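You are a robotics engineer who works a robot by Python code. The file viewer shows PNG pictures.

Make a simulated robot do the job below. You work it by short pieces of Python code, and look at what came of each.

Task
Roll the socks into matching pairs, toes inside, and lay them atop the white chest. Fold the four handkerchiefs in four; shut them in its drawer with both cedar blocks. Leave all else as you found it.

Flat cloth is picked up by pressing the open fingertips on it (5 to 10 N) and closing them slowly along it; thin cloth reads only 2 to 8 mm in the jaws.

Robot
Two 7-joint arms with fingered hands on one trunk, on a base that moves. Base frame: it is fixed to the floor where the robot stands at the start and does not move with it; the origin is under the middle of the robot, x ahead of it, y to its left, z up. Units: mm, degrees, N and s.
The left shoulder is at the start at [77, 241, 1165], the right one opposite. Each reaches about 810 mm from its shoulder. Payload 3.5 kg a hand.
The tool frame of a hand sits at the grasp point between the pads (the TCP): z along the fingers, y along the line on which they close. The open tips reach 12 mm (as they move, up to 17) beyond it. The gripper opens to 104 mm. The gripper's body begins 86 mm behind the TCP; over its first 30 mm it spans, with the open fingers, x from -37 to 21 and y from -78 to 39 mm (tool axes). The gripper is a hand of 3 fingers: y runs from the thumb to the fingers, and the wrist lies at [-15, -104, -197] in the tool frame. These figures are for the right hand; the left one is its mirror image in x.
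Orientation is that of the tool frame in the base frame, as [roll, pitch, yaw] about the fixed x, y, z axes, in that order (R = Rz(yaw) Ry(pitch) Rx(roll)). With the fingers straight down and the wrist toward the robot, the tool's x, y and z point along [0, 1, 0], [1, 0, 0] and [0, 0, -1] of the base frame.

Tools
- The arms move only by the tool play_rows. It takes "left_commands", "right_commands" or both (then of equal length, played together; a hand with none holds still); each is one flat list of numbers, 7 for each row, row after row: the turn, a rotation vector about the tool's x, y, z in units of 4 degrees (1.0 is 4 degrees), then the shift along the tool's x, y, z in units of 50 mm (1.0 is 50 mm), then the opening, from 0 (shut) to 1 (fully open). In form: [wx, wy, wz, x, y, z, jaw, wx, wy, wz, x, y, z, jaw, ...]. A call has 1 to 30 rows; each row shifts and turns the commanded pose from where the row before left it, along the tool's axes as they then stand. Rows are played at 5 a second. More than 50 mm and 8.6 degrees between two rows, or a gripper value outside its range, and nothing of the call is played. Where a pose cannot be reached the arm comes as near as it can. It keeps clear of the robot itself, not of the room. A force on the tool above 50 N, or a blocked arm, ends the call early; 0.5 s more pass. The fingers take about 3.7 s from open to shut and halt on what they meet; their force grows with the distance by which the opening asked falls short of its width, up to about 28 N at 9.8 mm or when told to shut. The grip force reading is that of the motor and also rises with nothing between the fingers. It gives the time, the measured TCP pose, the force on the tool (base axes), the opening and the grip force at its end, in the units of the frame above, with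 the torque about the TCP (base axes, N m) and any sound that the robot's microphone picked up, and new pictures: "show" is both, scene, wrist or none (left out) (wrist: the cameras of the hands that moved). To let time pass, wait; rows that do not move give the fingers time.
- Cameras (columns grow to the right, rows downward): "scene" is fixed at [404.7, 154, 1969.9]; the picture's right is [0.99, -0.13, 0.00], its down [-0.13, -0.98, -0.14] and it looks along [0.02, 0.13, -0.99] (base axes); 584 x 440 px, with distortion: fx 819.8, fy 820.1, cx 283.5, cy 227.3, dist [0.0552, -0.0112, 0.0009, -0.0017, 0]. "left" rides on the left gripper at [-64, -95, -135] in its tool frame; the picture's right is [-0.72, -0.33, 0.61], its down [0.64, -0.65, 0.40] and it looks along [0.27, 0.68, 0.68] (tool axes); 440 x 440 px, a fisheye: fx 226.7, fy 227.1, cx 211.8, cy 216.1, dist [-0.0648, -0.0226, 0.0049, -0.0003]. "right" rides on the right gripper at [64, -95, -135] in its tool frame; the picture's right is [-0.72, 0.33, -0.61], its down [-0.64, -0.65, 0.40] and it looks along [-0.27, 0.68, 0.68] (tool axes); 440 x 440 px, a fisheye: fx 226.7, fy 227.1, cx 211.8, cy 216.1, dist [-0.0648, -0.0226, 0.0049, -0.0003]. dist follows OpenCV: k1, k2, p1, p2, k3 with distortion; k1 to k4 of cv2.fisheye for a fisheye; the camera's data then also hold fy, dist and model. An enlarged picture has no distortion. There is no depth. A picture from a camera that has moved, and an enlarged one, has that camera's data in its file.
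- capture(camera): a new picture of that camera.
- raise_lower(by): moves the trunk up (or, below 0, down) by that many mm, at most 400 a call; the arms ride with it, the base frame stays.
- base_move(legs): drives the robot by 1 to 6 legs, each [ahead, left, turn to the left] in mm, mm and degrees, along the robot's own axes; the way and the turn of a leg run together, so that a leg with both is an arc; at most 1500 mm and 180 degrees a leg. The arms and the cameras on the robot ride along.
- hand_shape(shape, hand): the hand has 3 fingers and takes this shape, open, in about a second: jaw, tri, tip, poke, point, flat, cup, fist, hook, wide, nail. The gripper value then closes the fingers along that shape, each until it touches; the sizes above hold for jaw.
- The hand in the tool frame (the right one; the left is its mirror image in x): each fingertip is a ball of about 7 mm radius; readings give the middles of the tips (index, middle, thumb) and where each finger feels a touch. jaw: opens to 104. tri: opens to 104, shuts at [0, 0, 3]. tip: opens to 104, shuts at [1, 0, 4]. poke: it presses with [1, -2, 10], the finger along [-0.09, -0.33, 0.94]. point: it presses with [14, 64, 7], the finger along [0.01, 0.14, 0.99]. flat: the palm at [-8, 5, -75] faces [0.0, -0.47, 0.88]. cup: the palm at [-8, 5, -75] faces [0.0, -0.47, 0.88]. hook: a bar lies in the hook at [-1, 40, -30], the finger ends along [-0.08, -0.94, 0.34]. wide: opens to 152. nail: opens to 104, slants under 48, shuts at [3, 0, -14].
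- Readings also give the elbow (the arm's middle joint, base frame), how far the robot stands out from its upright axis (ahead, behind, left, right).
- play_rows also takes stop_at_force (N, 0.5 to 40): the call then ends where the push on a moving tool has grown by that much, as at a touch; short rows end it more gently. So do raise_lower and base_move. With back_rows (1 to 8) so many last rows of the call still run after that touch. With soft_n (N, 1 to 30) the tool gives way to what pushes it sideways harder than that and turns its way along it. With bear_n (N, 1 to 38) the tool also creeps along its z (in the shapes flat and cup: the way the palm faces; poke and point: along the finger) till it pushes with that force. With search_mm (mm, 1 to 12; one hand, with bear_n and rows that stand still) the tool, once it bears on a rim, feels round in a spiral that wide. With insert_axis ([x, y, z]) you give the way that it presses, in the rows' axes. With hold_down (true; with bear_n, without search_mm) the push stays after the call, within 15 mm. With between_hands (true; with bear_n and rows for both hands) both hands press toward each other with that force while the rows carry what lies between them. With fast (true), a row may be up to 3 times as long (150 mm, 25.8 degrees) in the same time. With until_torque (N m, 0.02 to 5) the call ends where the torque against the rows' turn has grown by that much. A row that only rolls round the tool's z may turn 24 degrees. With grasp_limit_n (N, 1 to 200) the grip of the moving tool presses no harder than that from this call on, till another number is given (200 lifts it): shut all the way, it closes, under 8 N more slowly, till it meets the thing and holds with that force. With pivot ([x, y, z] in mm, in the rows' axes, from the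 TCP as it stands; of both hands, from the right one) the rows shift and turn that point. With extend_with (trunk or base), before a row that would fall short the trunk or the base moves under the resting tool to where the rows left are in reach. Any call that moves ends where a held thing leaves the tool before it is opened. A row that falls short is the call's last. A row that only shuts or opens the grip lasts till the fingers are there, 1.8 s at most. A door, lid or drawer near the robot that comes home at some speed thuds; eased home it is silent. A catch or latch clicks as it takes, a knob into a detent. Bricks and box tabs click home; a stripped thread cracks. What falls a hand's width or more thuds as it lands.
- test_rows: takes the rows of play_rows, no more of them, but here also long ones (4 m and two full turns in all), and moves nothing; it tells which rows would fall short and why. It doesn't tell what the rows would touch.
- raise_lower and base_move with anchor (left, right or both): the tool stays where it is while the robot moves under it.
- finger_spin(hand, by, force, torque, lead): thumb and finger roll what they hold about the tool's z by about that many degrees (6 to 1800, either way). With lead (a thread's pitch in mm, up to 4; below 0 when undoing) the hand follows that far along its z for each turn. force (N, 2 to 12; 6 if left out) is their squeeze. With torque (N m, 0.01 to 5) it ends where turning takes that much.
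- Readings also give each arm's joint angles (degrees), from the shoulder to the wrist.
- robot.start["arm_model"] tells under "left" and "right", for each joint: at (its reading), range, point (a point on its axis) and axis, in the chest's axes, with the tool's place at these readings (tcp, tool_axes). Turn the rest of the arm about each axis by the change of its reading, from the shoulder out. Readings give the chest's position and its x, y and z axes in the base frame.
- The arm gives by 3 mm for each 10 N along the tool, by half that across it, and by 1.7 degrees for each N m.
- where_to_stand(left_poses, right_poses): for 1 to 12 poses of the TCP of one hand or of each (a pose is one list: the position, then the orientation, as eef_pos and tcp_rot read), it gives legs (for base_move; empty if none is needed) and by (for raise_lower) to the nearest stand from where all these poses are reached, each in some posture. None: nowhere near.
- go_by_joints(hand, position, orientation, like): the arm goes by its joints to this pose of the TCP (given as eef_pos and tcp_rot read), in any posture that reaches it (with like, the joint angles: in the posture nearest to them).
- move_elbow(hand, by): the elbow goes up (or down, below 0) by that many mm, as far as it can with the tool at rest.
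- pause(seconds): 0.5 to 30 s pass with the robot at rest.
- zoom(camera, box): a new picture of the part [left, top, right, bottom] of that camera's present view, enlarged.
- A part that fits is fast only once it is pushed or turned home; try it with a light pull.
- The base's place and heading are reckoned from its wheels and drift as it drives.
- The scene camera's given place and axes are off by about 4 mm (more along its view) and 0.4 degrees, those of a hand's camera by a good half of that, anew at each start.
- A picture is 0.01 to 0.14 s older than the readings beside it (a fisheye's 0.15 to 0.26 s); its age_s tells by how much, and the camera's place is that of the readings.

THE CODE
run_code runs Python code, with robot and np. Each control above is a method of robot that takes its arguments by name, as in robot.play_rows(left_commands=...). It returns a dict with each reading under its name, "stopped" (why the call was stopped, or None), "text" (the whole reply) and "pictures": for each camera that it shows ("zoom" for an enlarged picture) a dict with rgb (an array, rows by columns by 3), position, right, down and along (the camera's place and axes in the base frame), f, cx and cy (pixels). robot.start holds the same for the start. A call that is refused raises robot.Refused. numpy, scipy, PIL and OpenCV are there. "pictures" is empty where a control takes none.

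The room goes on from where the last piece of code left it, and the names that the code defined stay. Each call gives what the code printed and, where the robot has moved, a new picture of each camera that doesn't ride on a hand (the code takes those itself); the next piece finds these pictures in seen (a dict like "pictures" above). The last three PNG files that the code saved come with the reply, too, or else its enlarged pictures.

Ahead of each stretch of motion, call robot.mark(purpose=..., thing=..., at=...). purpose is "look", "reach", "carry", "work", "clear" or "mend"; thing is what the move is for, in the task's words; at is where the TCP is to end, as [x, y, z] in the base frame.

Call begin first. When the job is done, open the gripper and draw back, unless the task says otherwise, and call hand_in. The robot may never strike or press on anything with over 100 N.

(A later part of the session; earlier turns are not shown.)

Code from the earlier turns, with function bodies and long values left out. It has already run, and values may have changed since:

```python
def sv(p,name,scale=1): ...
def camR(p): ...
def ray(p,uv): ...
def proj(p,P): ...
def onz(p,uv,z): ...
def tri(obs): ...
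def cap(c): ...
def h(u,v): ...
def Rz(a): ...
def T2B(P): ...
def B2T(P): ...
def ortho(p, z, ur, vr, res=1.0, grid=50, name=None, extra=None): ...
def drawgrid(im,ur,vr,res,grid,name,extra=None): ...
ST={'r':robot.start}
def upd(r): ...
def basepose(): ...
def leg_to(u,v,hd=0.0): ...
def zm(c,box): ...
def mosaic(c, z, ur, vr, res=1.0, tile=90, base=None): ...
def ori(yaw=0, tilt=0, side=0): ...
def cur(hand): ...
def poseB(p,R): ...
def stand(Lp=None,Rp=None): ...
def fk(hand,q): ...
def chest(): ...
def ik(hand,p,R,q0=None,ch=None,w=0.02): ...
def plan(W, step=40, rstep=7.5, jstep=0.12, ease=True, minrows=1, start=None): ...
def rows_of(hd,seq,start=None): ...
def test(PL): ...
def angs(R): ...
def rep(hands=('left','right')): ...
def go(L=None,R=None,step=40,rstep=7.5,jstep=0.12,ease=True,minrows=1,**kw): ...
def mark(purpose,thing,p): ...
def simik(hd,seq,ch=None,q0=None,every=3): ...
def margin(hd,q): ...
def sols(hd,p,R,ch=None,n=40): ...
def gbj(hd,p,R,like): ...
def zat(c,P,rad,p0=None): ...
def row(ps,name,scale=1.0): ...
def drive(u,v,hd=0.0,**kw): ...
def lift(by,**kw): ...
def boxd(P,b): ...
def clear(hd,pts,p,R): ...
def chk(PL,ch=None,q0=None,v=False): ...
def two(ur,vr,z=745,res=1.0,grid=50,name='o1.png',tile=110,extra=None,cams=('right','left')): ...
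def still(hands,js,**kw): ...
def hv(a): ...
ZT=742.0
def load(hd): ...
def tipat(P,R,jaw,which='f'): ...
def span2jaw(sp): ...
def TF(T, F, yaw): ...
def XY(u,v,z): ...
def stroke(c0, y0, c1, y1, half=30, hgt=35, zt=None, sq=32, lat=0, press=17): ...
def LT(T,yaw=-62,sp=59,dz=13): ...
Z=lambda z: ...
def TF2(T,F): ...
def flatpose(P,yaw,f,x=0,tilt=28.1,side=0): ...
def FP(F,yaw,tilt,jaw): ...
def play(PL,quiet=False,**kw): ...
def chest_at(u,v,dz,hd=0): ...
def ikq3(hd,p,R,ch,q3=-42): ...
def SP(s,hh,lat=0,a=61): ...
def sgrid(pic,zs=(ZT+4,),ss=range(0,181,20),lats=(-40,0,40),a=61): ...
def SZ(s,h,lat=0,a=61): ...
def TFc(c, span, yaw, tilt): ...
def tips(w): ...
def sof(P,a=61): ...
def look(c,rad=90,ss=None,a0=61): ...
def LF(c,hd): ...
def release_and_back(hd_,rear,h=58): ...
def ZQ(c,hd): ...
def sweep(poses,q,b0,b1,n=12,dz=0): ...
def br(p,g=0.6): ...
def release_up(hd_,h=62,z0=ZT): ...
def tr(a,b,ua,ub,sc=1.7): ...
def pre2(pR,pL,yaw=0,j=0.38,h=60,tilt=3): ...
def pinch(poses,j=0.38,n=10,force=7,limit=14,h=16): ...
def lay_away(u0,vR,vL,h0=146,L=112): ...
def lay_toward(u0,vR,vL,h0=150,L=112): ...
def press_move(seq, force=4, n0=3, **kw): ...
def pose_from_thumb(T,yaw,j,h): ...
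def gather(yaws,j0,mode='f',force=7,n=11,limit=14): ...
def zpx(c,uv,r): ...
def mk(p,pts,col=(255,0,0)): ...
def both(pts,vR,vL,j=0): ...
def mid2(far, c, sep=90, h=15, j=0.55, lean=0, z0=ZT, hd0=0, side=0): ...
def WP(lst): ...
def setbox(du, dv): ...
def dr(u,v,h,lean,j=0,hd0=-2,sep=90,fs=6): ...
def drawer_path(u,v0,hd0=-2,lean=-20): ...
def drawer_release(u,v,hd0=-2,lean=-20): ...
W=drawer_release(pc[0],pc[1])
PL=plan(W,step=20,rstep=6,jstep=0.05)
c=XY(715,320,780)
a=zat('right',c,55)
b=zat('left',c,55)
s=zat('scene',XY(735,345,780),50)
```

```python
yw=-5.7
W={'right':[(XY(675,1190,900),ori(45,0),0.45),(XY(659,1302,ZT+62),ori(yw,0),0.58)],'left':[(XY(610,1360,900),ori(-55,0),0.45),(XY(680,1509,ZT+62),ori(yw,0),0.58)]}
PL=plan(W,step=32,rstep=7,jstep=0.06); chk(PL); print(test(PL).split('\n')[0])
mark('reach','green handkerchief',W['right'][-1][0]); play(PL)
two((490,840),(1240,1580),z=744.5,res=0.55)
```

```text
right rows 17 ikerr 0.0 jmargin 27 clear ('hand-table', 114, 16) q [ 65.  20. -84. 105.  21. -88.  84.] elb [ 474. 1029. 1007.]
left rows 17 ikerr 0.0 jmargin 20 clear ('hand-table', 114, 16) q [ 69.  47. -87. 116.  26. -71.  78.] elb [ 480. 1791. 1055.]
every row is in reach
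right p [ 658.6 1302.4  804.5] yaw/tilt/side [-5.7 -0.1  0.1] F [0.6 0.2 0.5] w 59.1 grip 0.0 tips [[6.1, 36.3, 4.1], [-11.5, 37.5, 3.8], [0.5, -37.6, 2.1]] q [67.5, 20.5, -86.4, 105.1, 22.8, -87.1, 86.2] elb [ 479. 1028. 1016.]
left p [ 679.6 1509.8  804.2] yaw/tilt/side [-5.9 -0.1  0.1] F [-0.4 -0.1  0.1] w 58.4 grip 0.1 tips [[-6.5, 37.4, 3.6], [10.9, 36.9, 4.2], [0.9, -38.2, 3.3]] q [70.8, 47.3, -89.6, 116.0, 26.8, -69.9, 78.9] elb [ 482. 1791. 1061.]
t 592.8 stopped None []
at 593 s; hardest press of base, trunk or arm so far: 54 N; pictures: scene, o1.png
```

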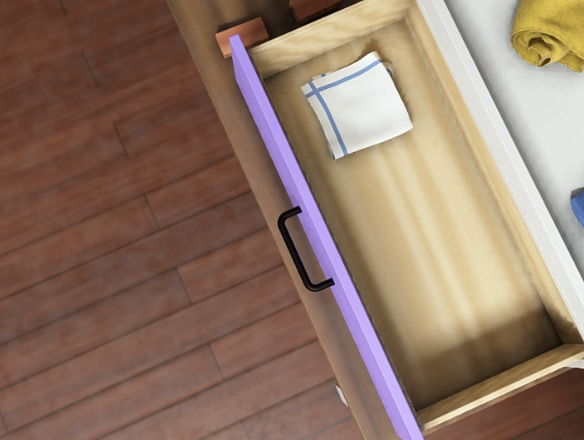

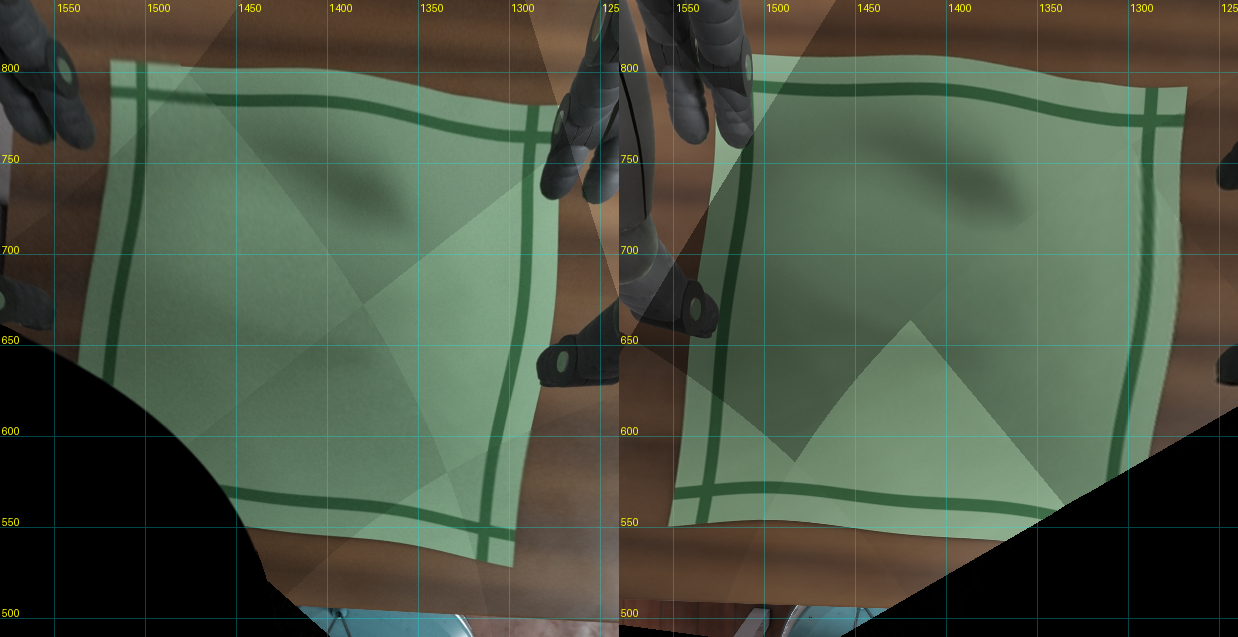

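```python
j0=0.58
mark('reach','green handkerchief',XY(658,1301,ZT+10))
play(plan({'right':[(XY(658,1301,ZT+15),ori(yw,0),j0)],'left':[(XY(679,1511,ZT+40),ori(yw,0),j0)]},step=20),quiet=True)
gather({'right':yw},j0,mode='c',n=12)
a=zat('right',XY(658,1301,ZT+10),60);b=zat('left',XY(658,1301,ZT+10),70);row([br(a,0.8),br(b,0.8)],'o2.png',1.6)
```

```text
right p [ 659.8 1301.8  751.1] yaw/tilt/side [-5.6  0.3  0.3] F [1.8 0.7 7.7] w 15.4 grip 13.7 tips [[6.3, 11.3, 2.4], [-10.5, 14.0, 2.6], [1.2, -3.8, 0.0]] q [62.2, 19.5, -88.6, 98.2, 16.5, -80.1, 86.9] elb [ 464. 1034.  992.]
t 598.0 stopped None []
at 598 s; hardest press of base, trunk or arm so far: 54 N; pictures: scene, o2.png
```

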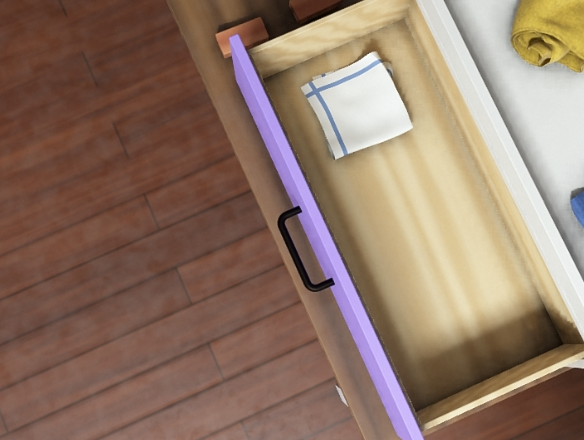

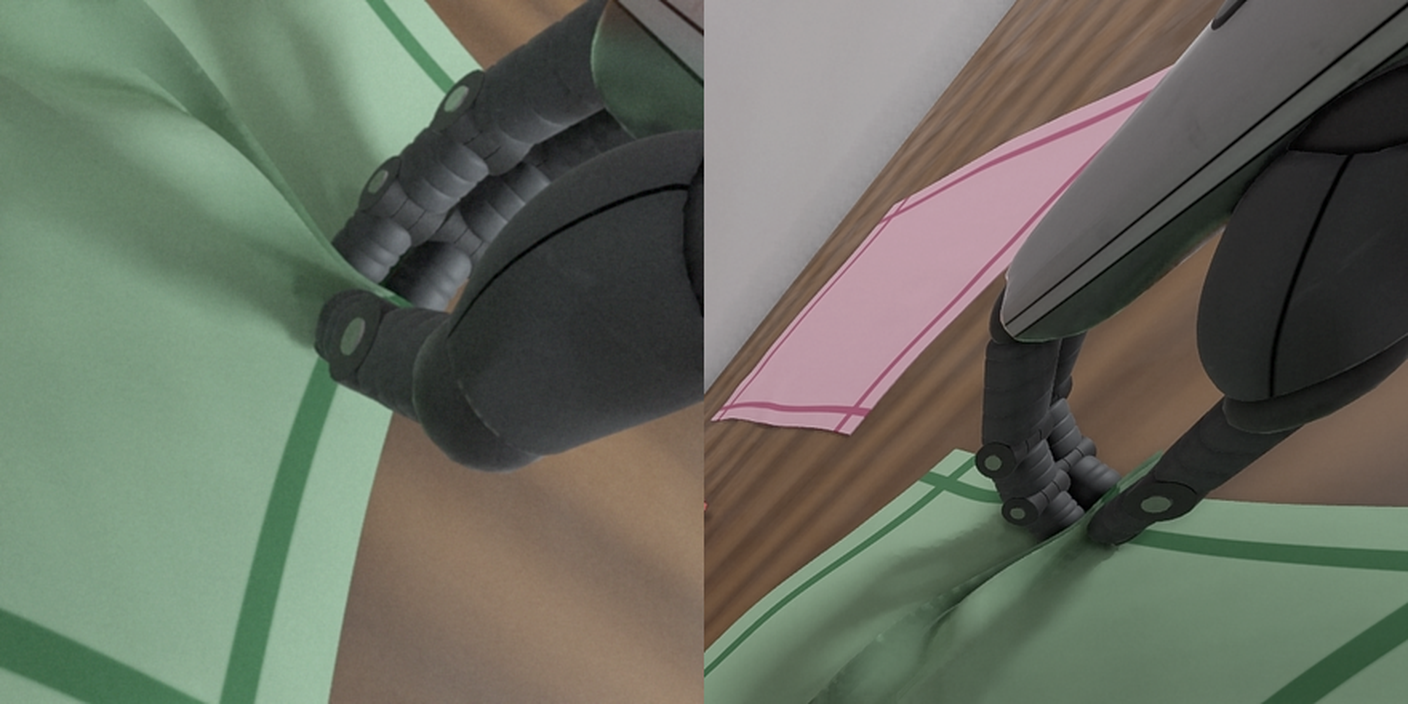

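```python
mark('work','green handkerchief',XY(659,1307,ZT+62))
play(plan({'right':[(XY(659,1307,ZT+62),ori(yw,0),0)],'left':[(XY(679,1511,ZT+30),ori(yw,0),j0)]},step=14))
two((490,840),(1240,1580),z=744.5,res=0.55)
```

```text
right p [ 657.7 1306.3  801.2] yaw/tilt/side [-5.5 -0.2 -0.3] F [0.7 0.6 0.3] w 10.1 grip 14.3 tips [[6.1, 10.4, 3.0], [-10.6, 11.6, 3.3], [0.8, -4.3, 1.6]] q [65.5, 19.4, -84.8, 104.3, 21.2, -87.9, 84.5] elb [ 475. 1034. 1008.]
left p [ 679.8 1511.2  772.4] yaw/tilt/side [-5.9  0.4 -0.1] F [0.2 0.2 0.1] w 58.4 grip 0.0 tips [[-6.5, 37.4, 3.6], [10.9, 36.9, 4.2], [0.9, -38.2, 3.3]] q [66.8, 46.3, -90.5, 112.3, 22.0, -66.3, 80.2] elb [ 477. 1788. 1045.]
t 599.6 stopped None []
at 600 s; hardest press of base, trunk or arm so far: 54 N; pictures: scene, o1.png
```

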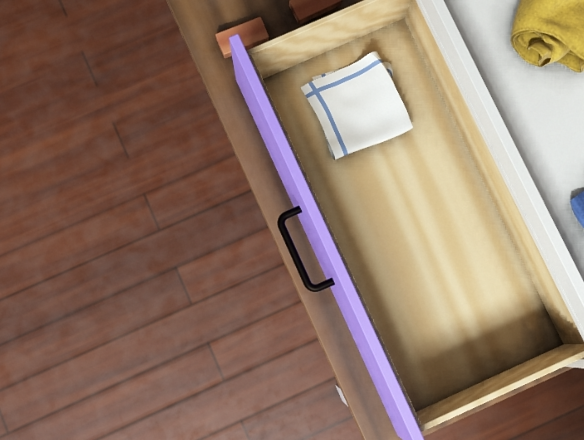

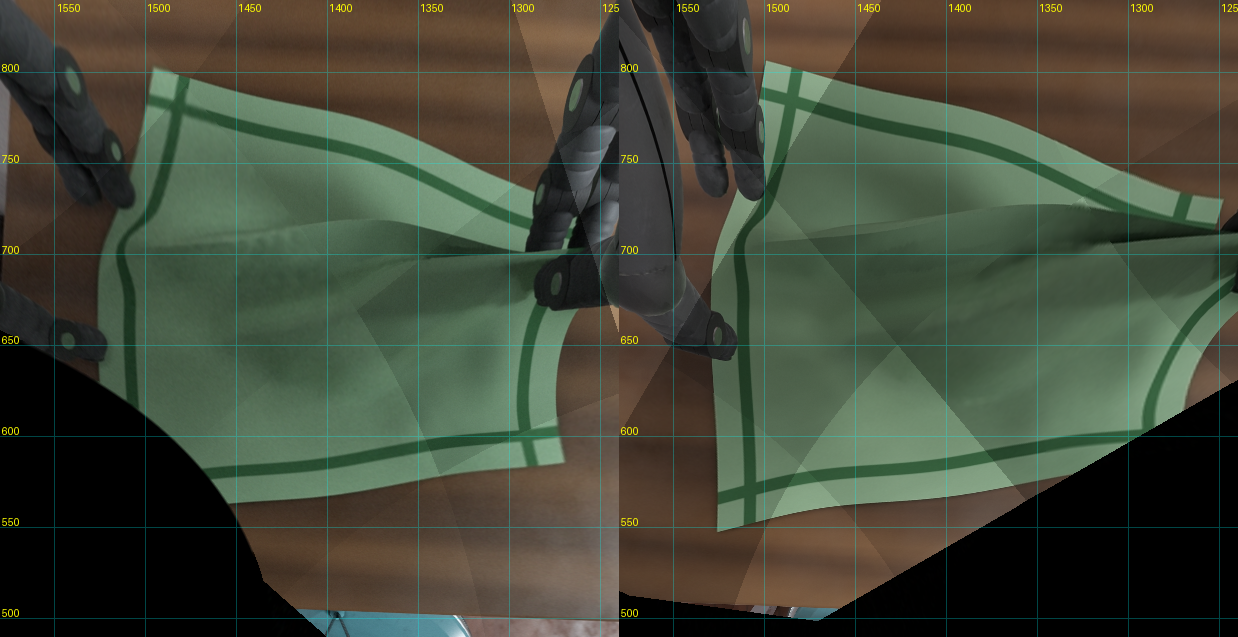

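```python
mark('reach','green handkerchief',XY(678,1502,ZT+10))
play(plan({'left':[(XY(678,1502,ZT+15),ori(yw,0),j0)]},step=15),quiet=True)
gather({'left':yw},j0,mode='c',n=12)
a=zat('right',XY(678,1502,ZT+10),70);b=zat('left',XY(678,1502,ZT+10),60);row([br(a,0.8),br(b,0.8)],'o2.png',1.6)
```

```text
left p [ 679.1 1501.   751.2] yaw/tilt/side [-5.4  0.2 -0.1] F [ 0.2 -0.2  7.5] w 10.1 grip 13.9 tips [[-5.0, 8.9, 3.1], [11.8, 9.7, 3.3], [-0.4, -5.2, 0.7]] q [64.3, 43.2, -90.6, 108.6, 19.6, -65.7, 81.4] elb [ 479. 1775. 1031.]
t 604.5 stopped None []
at 605 s; hardest press of base, trunk or arm so far: 54 N; pictures: scene, o2.png
```

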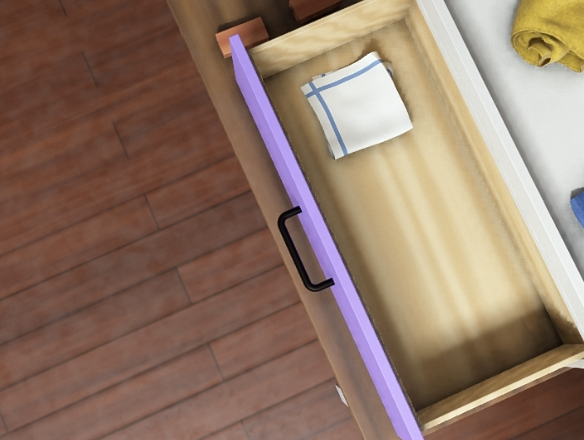

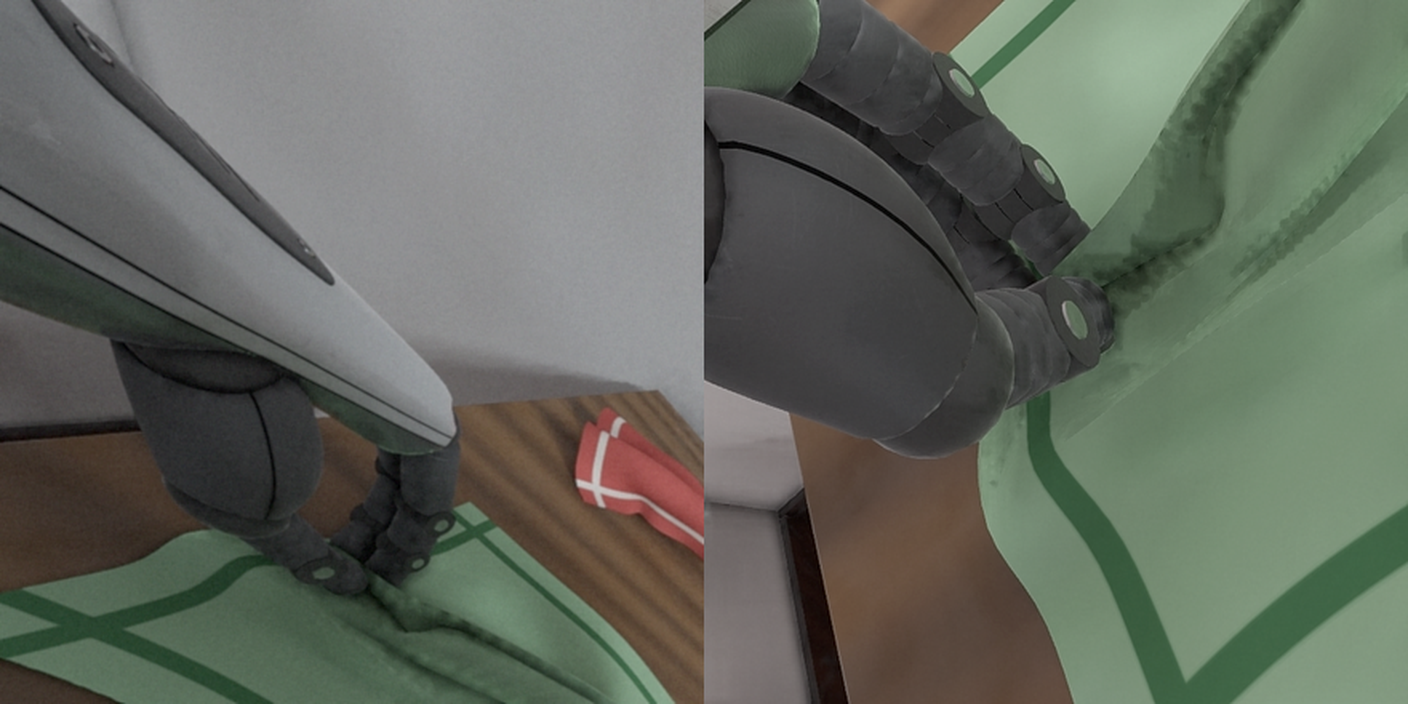

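```python
two((520,820),(1380,1580),z=744.5,res=0.4)
a=zat('right',XY(672,1502,ZT+8),35);b=zat('left',XY(672,1502,ZT+8),35);row([br(a,0.6),br(b,0.7)],'o2.png',1.7)
print(ST['r']['left_wrist_torque'],ST['r'].get('left_touch'))
```

```text
[-0.06, -0.09, -0.05] None
at 605 s; hardest press of base, trunk or arm so far: 54 N; pictures: o1.png, o2.png
```

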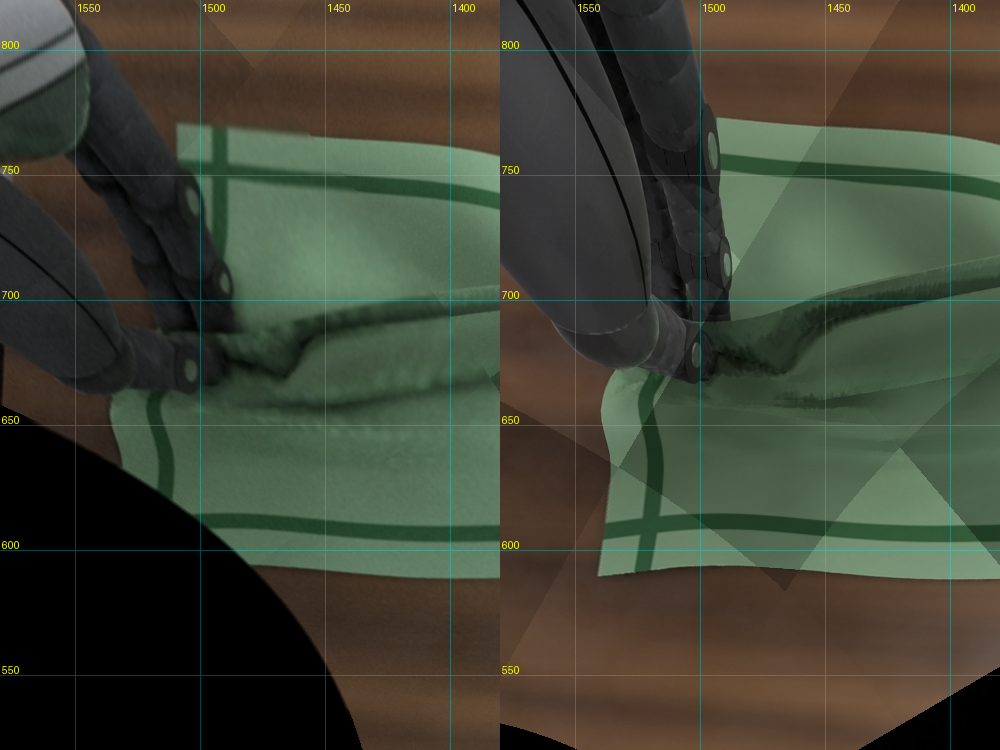

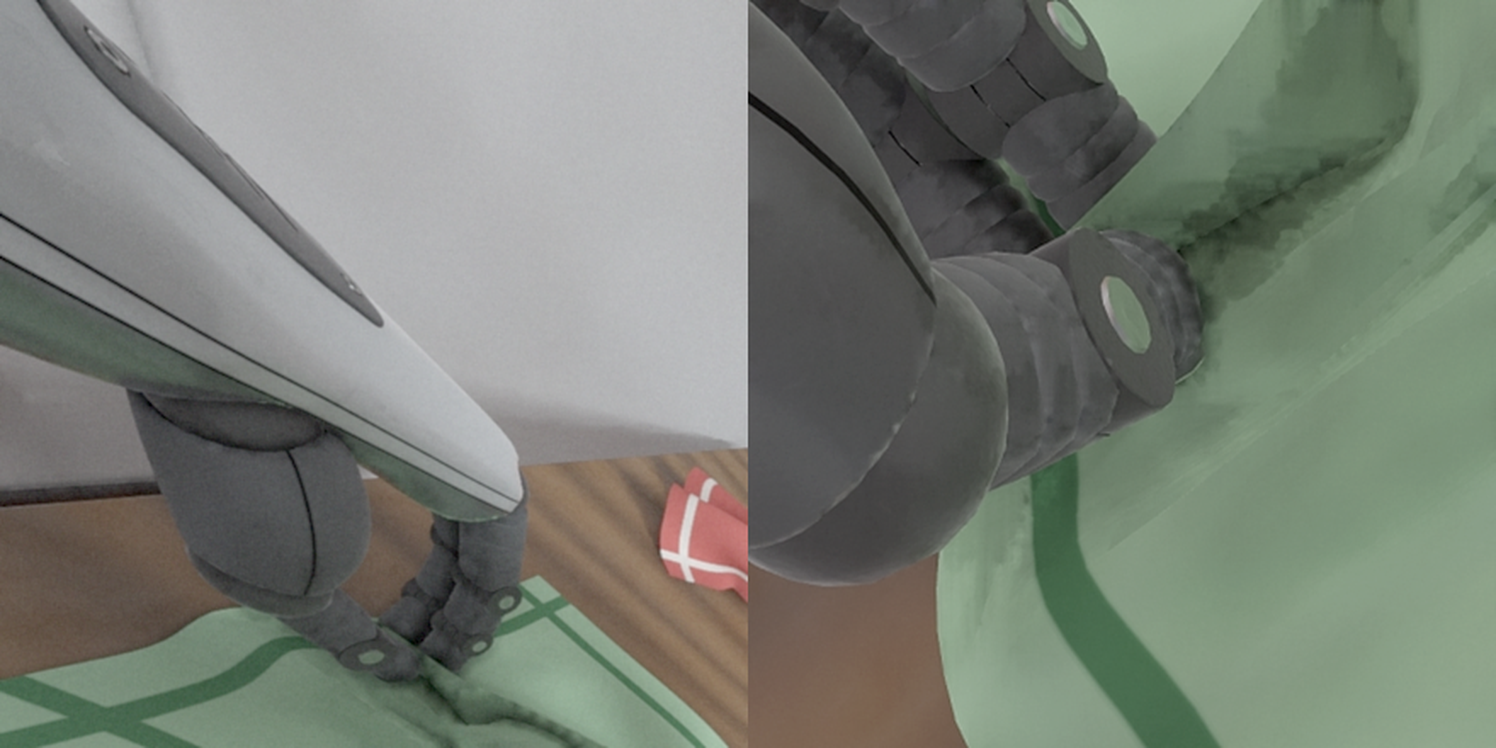

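```python
mark('work','green handkerchief',XY(659,1302,ZT+62))
play(plan({'left':[(XY(678,1502,ZT+30),ori(yw,0),0),(XY(678,1503,ZT+62),ori(yw,0),0)],'right':[(XY(658,1305,ZT+62),ori(yw,0),0),(XY(658,1302,ZT+62),ori(yw,0),0)]},step=11))
a=zat('right',XY(678,1502,ZT+45),80);b=zat('left',XY(678,1502,ZT+50),60);row([br(a,0.7),br(b,0.7)],'o2.png',1.7)
```

```text
left p [ 677.1 1504.4  801.3] yaw/tilt/side [-6.  -0.1 -0. ] F [0.1 0.1 0.1] w 6.6 grip 13.9 tips [[-5.8, 8.5, 3.1], [10.9, 6.9, 1.8], [-0.4, -5.2, 0.7]] q [68.4, 46.4, -87.5, 115.9, 25.9, -71.0, 78.1] elb [ 480. 1788. 1052.]
right p [ 658.5 1302.1  803.6] yaw/tilt/side [-6.  -0.2 -0.3] F [0.3 0.8 0.3] w 8.4 grip 13.4 tips [[6.1, 10.4, 3.0], [-10.9, 12.6, 1.3], [0.8, -4.3, 1.6]] q [65.6, 20.0, -84.4, 104.8, 21.5, -88.3, 84.5] elb [ 475. 1031. 1008.]
t 606.3 stopped None []
at 606 s; hardest press of base, trunk or arm so far: 54 N; pictures: scene, o2.png
```

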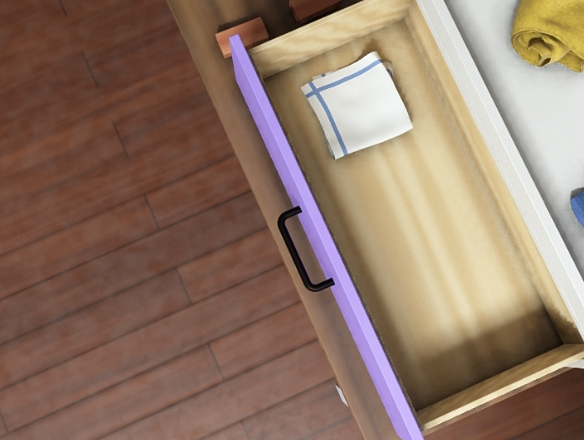

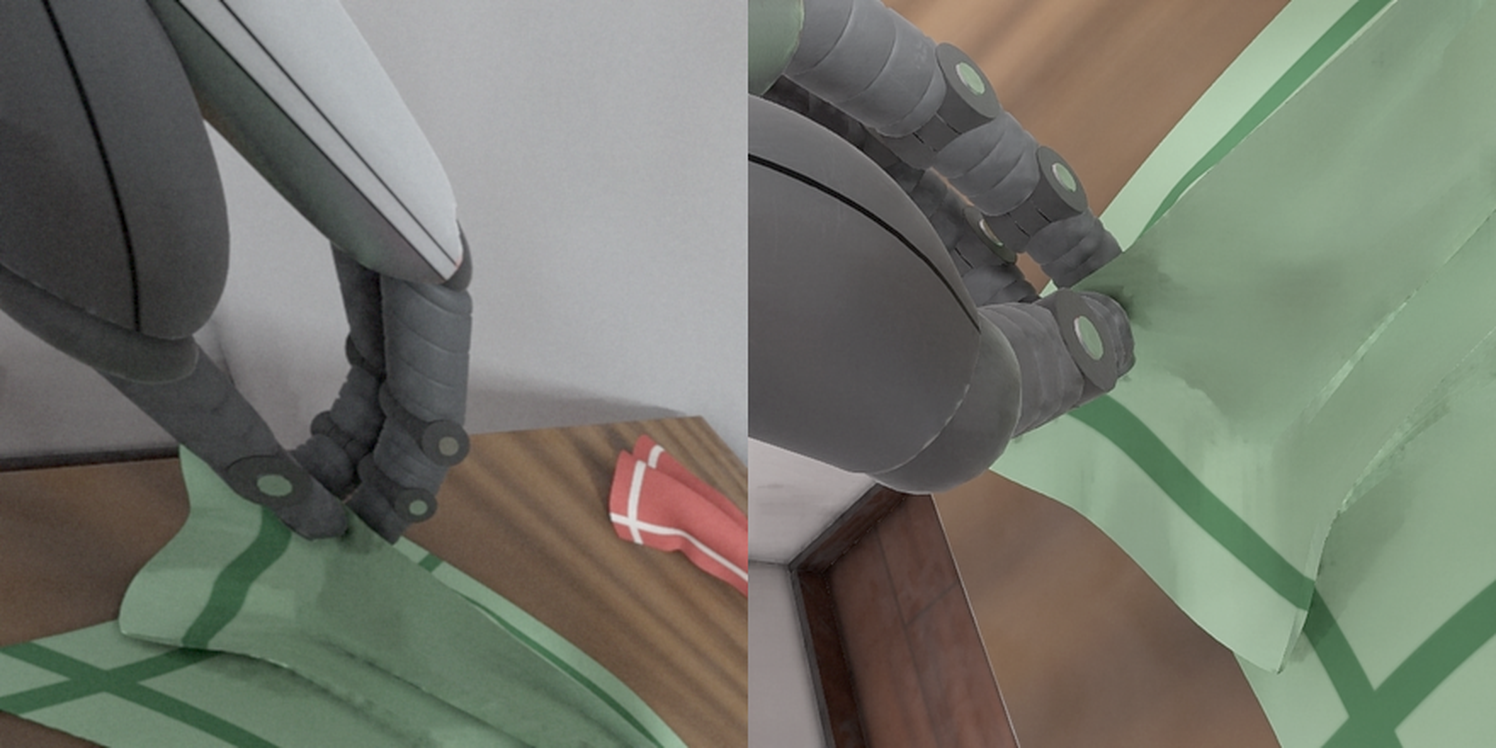

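```python
mark('work','green handkerchief',XY(680,1300,ZT+165))
play(plan({'left':[(XY(700,1502,ZT+165),ori(yw-8,4),0)],'right':[(XY(680,1300,ZT+165),ori(yw+8,4),0)]},step=16))
upd(robot.pause(seconds=0.6))
a=zat('right',XY(700,1510,ZT+90),100);b=zat('left',XY(680,1290,ZT+90),100);row([br(a,0.7),br(b,0.7)],'o2.png',1.7)
a2=cap('right');b2=cap('left');row([a2,b2],'o1.png',1.8)
```

```text
left p [ 700.2 1501.7  905.9] yaw/tilt/side [-13.6   3.7  -0.1] F [ 0.1 -0.  -0.6] w 1.8 grip 13.7 tips [[-6.3, 8.7, 4.6], [11.3, 5.6, 2.9], [-1.7, -3.9, 2.2]] q [79.9, 50.7, -82.1, 121.5, 39.4, -71.4, 66.6] elb [ 487. 1805. 1101.]
right p [ 679.4 1299.3  907.3] yaw/tilt/side [2.2 4.4 0.4] F [0.4 0.8 0.3] w 8.4 grip 14.2 tips [[6.2, 12.4, 4.5], [-12.3, 11.8, 2.2], [0.8, -4.3, 1.6]] q [76.2, 24.0, -79.1, 113.2, 30.8, -89.6, 76.3] elb [ 494. 1009. 1061.]
t 608.5 stopped None []
at 610 s; hardest press of base, trunk or arm so far: 54 N; pictures: scene, o2.png, o1.png
```

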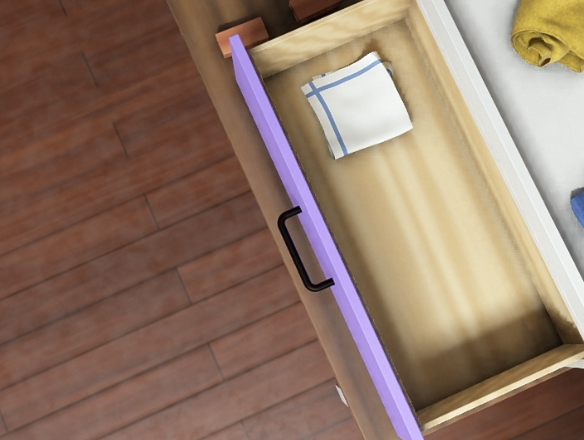

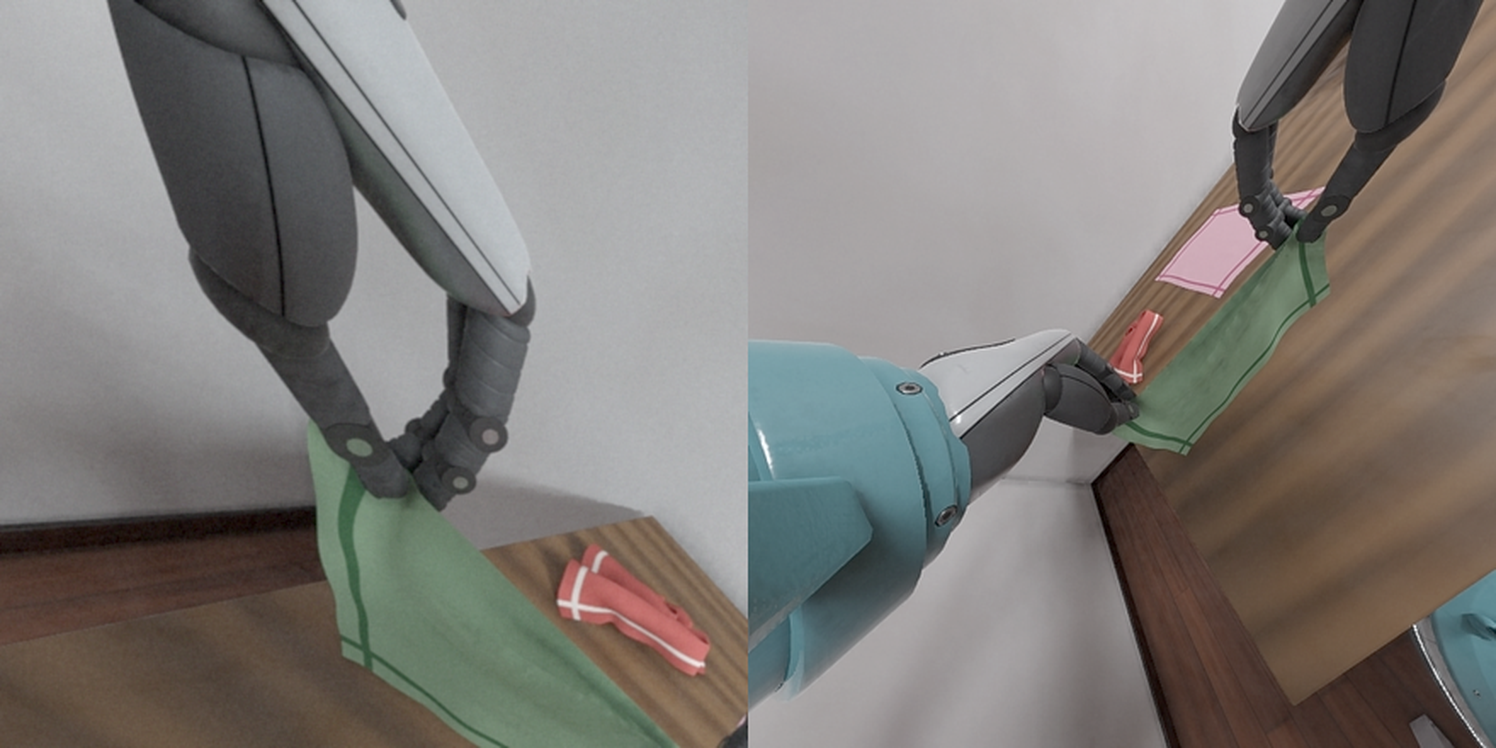

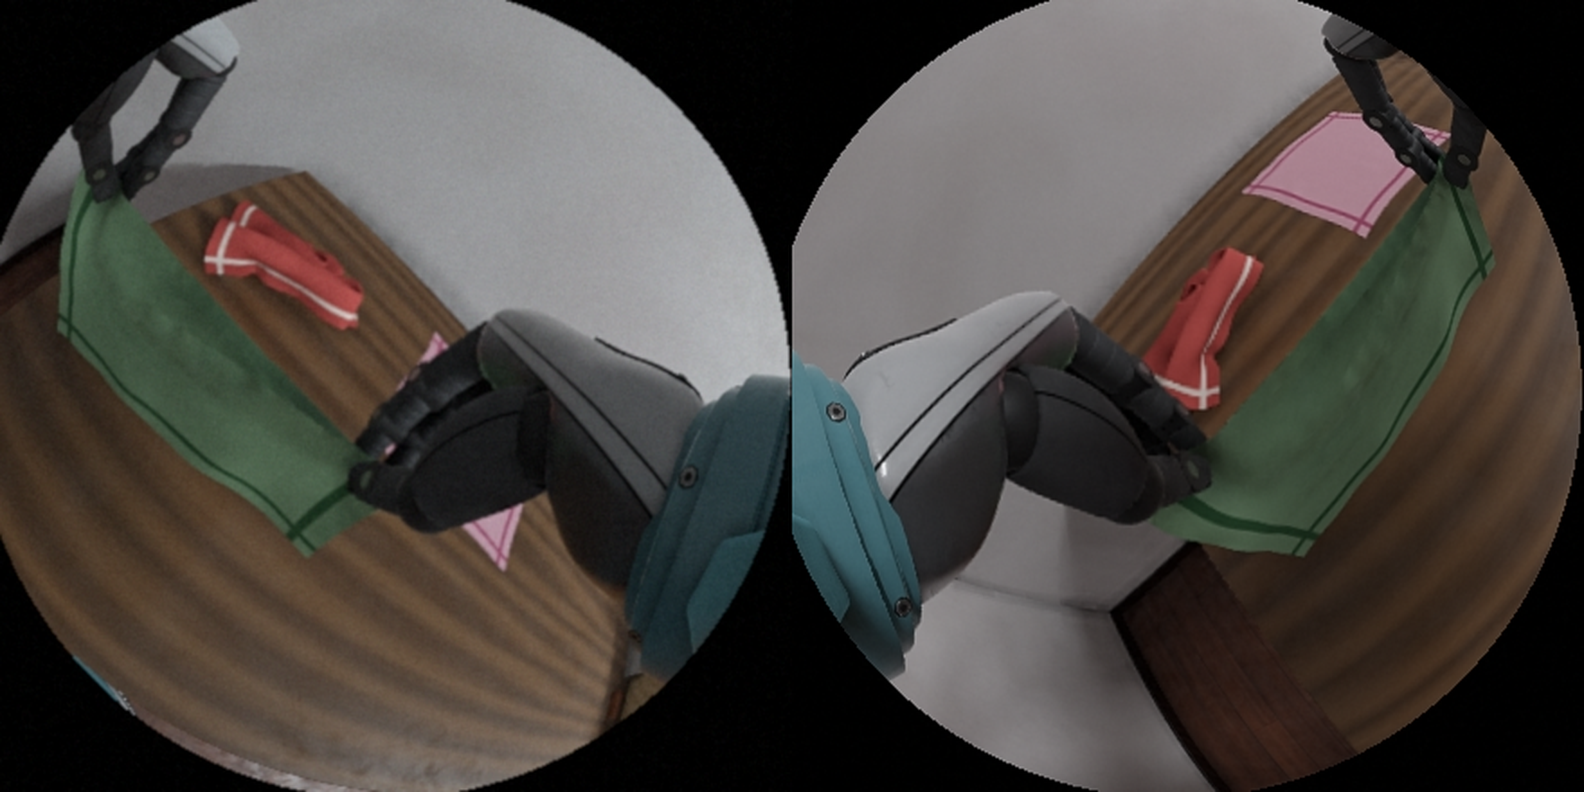

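```python
import inspect
a2=cap('right'); b2=cap('left')
row([a2,b2],'o1.png',1.8)
rep()
```

```text
left p [ 701.  1501.2  906. ] yaw/tilt/side [-13.5   3.7  -0.1] F [ 0.   0.1 -0.2] w 1.0 grip 14.0 tips [[-4.5, 7.9, 4.2], [11.1, 4.5, 2.9], [0.6, -4.3, 2.2]] q [80.0, 50.5, -82.0, 121.3, 39.4, -71.5, 66.6] elb [ 488. 1803. 1101.]
right p [ 679.5 1299.3  907.4] yaw/tilt/side [2.2 4.3 0.4] F [0.3 1.3 0.6] w 8.4 grip 14.1 tips [[6.2, 12.4, 4.5], [-12.3, 11.8, 2.2], [0.8, -4.3, 1.6]] q [76.2, 23.9, -79.1, 113.2, 30.8, -89.7, 76.3] elb [ 494. 1009. 1061.]
t 609.1 stopped None []
at 612 s; hardest press of base, trunk or arm so far: 54 N; pictures: o1.png
```

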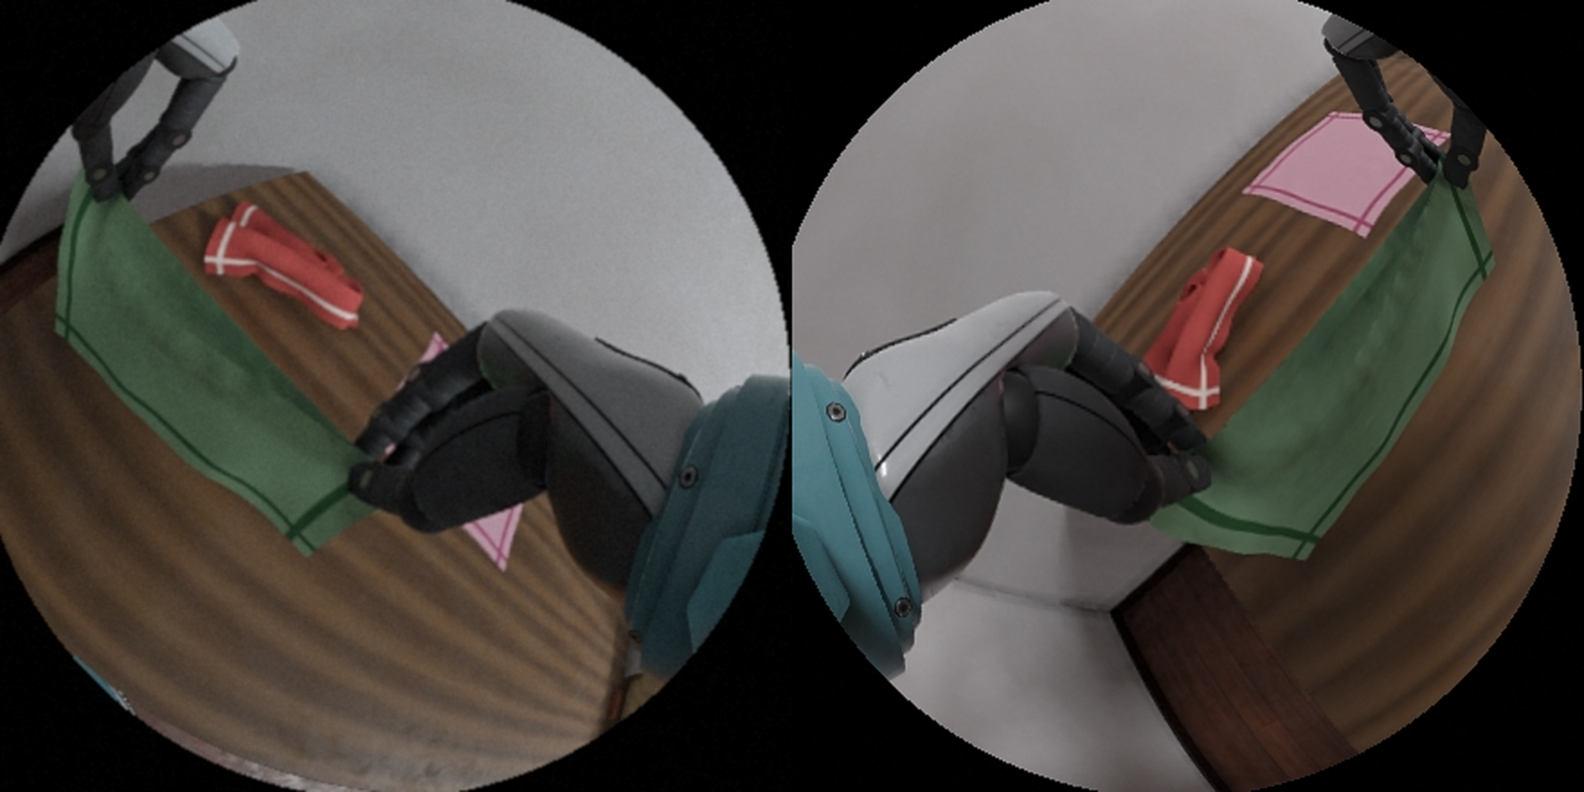

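```python
print('near L corner',tr(a2,b2,(57,331),(1306,560),1.8))
print('near R corner',tr(a2,b2,(307,556),(1495,266),1.8))
print('near L cross',tr(a2,b2,(68,322),(1310,540),1.8))
print('near R cross',tr(a2,b2,(298,535),(1485,262),1.8))
za=zat('right',XY(690,1500,840),110); zb=zat('left',XY(680,1300,840),110)
row([za,zb],'o1.png',1.5)
```

```text
near L corner (array([ 689., 1521.,  749.]), array([1.2, 1.2]))
near R corner (array([ 672., 1266.,  805.]), array([0.1, 0.1]))
near L cross (array([ 687., 1504.,  780.]), array([2.2, 2.2]))
near R cross (array([ 672., 1285.,  827.]), array([0.7, 0.7]))
at 612 s; hardest press of base, trunk or arm so far: 54 N; pictures: o1.png
```

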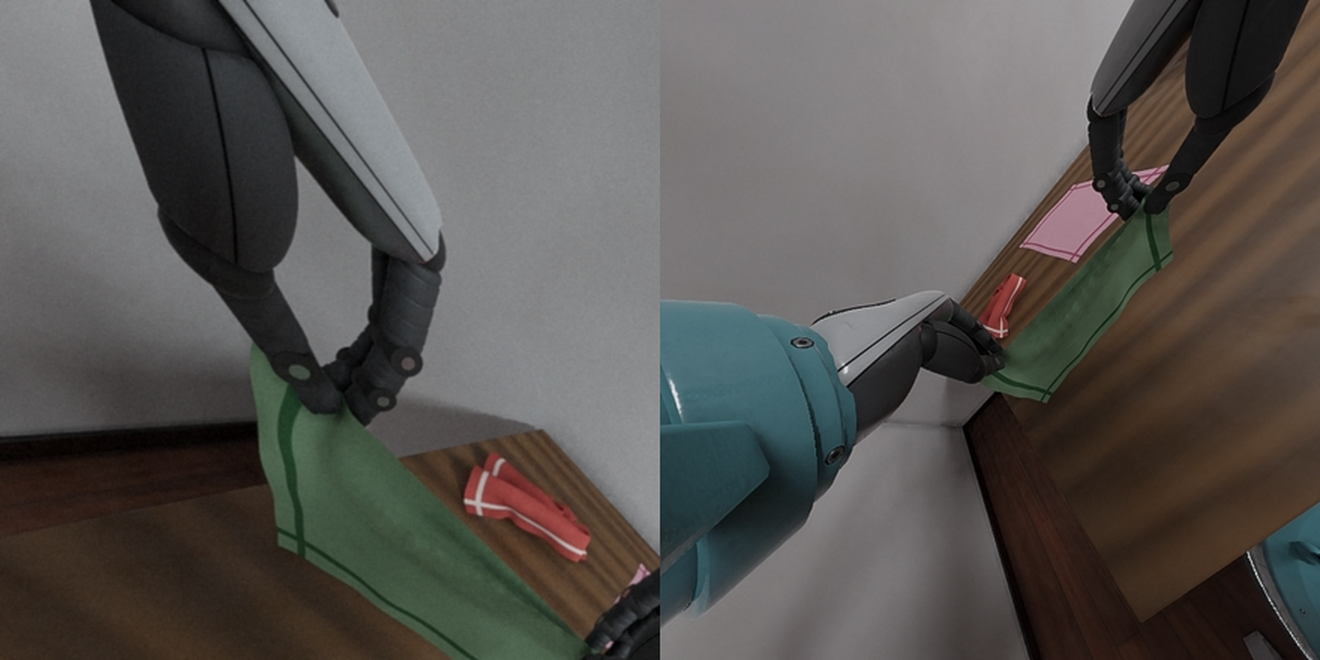

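```python
W={'right':[(XY(665,1335,975),ori(35,6),0),(XY(640,1365,1040),ori(80,8),0)],
   'left':[(XY(700,1500,905),ori(-30,4),0.3),(XY(700,1530,950),ori(-70,8),0.55)]}
PL=plan(W,step=22,rstep=6,jstep=0.06); chk(PL); print(test(PL).split('\n')[0])
```

```text
right rows 15 ikerr 0.0 jmargin 27 clear ('hand-table', 223, 0) q [ 87.  25. -65. 100.  92. -68. -12.] elb [ 508. 1003. 1122.]
left rows 15 ikerr 0.0 jmargin 23 clear ('hand-table', 213, 2) q [ 84.  60. -77. 103. 104. -51. -31.] elb [ 456. 1839. 1127.]
every row is in reach
at 612 s; hardest press of base, trunk or arm so far: 54 N; pictures: scene
```

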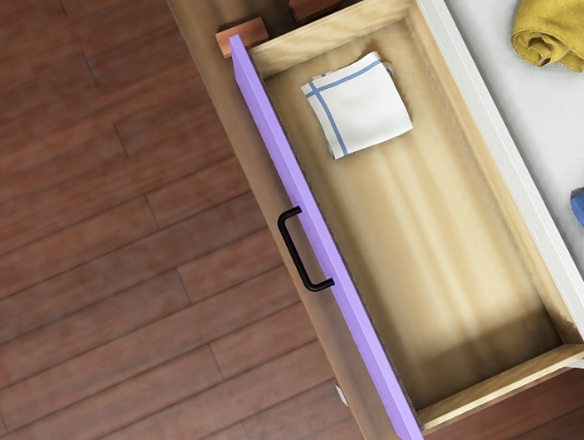

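```python
mark('mend','green handkerchief',XY(640,1365,1040))
play(PL)
upd(robot.pause(seconds=2.0))
a2=cap('right'); b2=cap('left'); row([a2,b2],'o1.png',1.8)
```

```text
right p [ 639.3 1365.4 1040. ] yaw/tilt/side [79.9  7.6 -0.1] F [ 0.3  0.2 -0.3] w 8.8 grip 13.5 tips [[6.0, 11.3, 3.6], [-12.1, 10.3, 2.2], [2.0, -4.0, 0.9]] q [88.4, 24.7, -66.0, 100.6, 92.2, -66.9, -11.6] elb [ 509. 1003. 1126.]
left p [ 699.3 1530.1  950.1] yaw/tilt/side [-70.3   8.1   0. ] F [-0.3  0.4 -0.1] w 56.3 grip 0.0 tips [[-6.0, 35.2, 4.1], [10.7, 35.6, 2.7], [-0.1, -37.1, 2.5]] q [85.4, 60.5, -79.1, 103.3, 105.3, -50.3, -32.0] elb [ 457. 1840. 1131.]
t 616.0 stopped None []
at 618 s; hardest press of base, trunk or arm so far: 54 N; pictures: scene, o1.png
```

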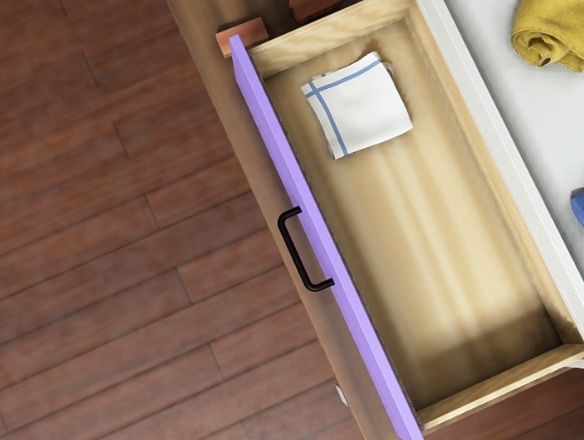

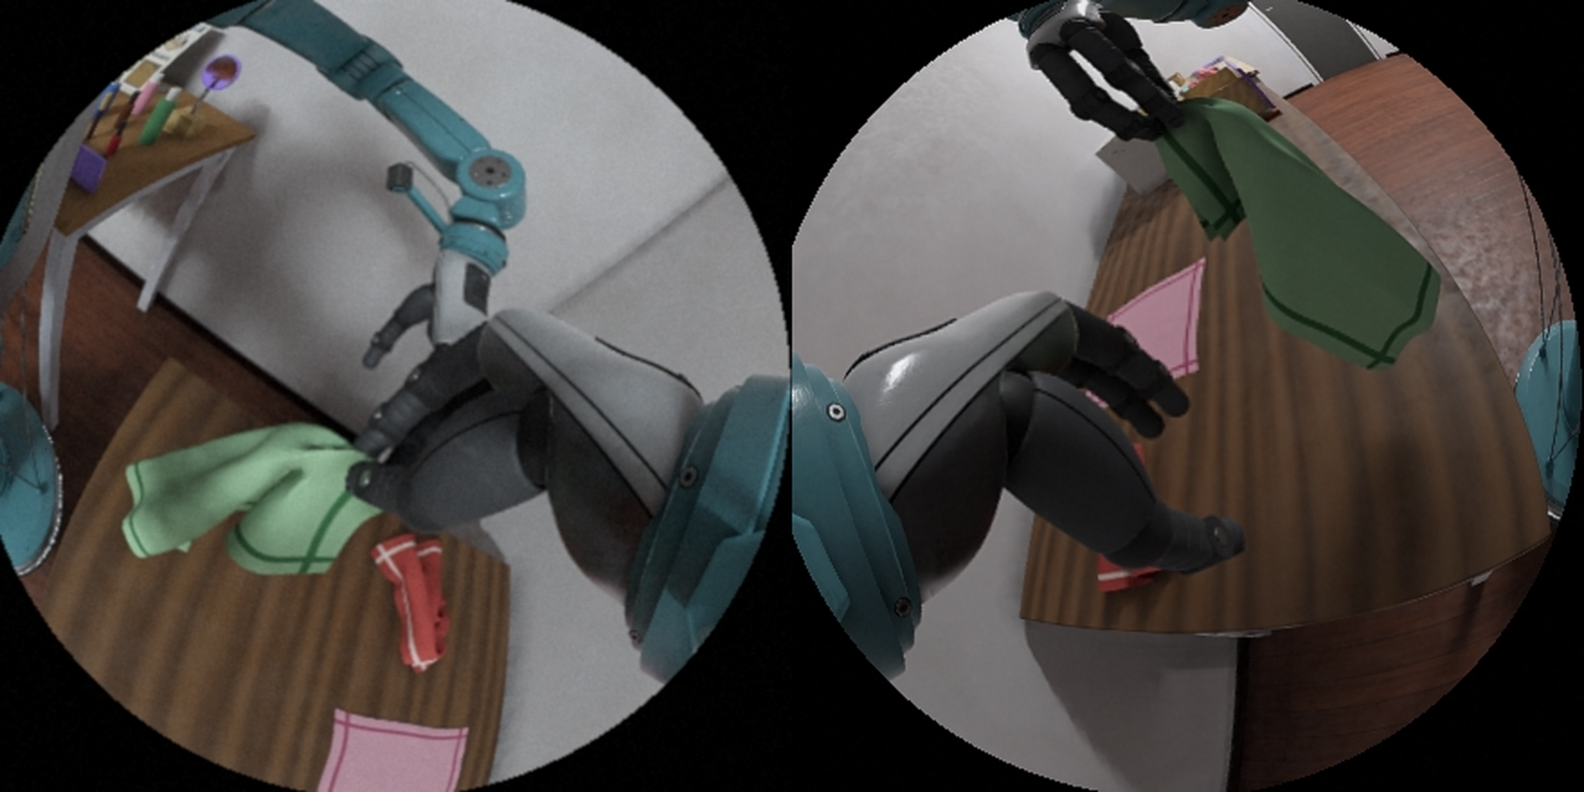

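```python
za=zpx('right',((300)/1.8,(520)/1.8),55); zb=zpx('left',((1215-792)/1.8,170/1.8),50)
row([br(za,0.8),br(zb,0.55)],'o1.png',1.8)
print(za['rgb'].shape)
```

```text
(440, 440, 3)
at 619 s; hardest press of base, trunk or arm so far: 54 N; pictures: o1.png
```

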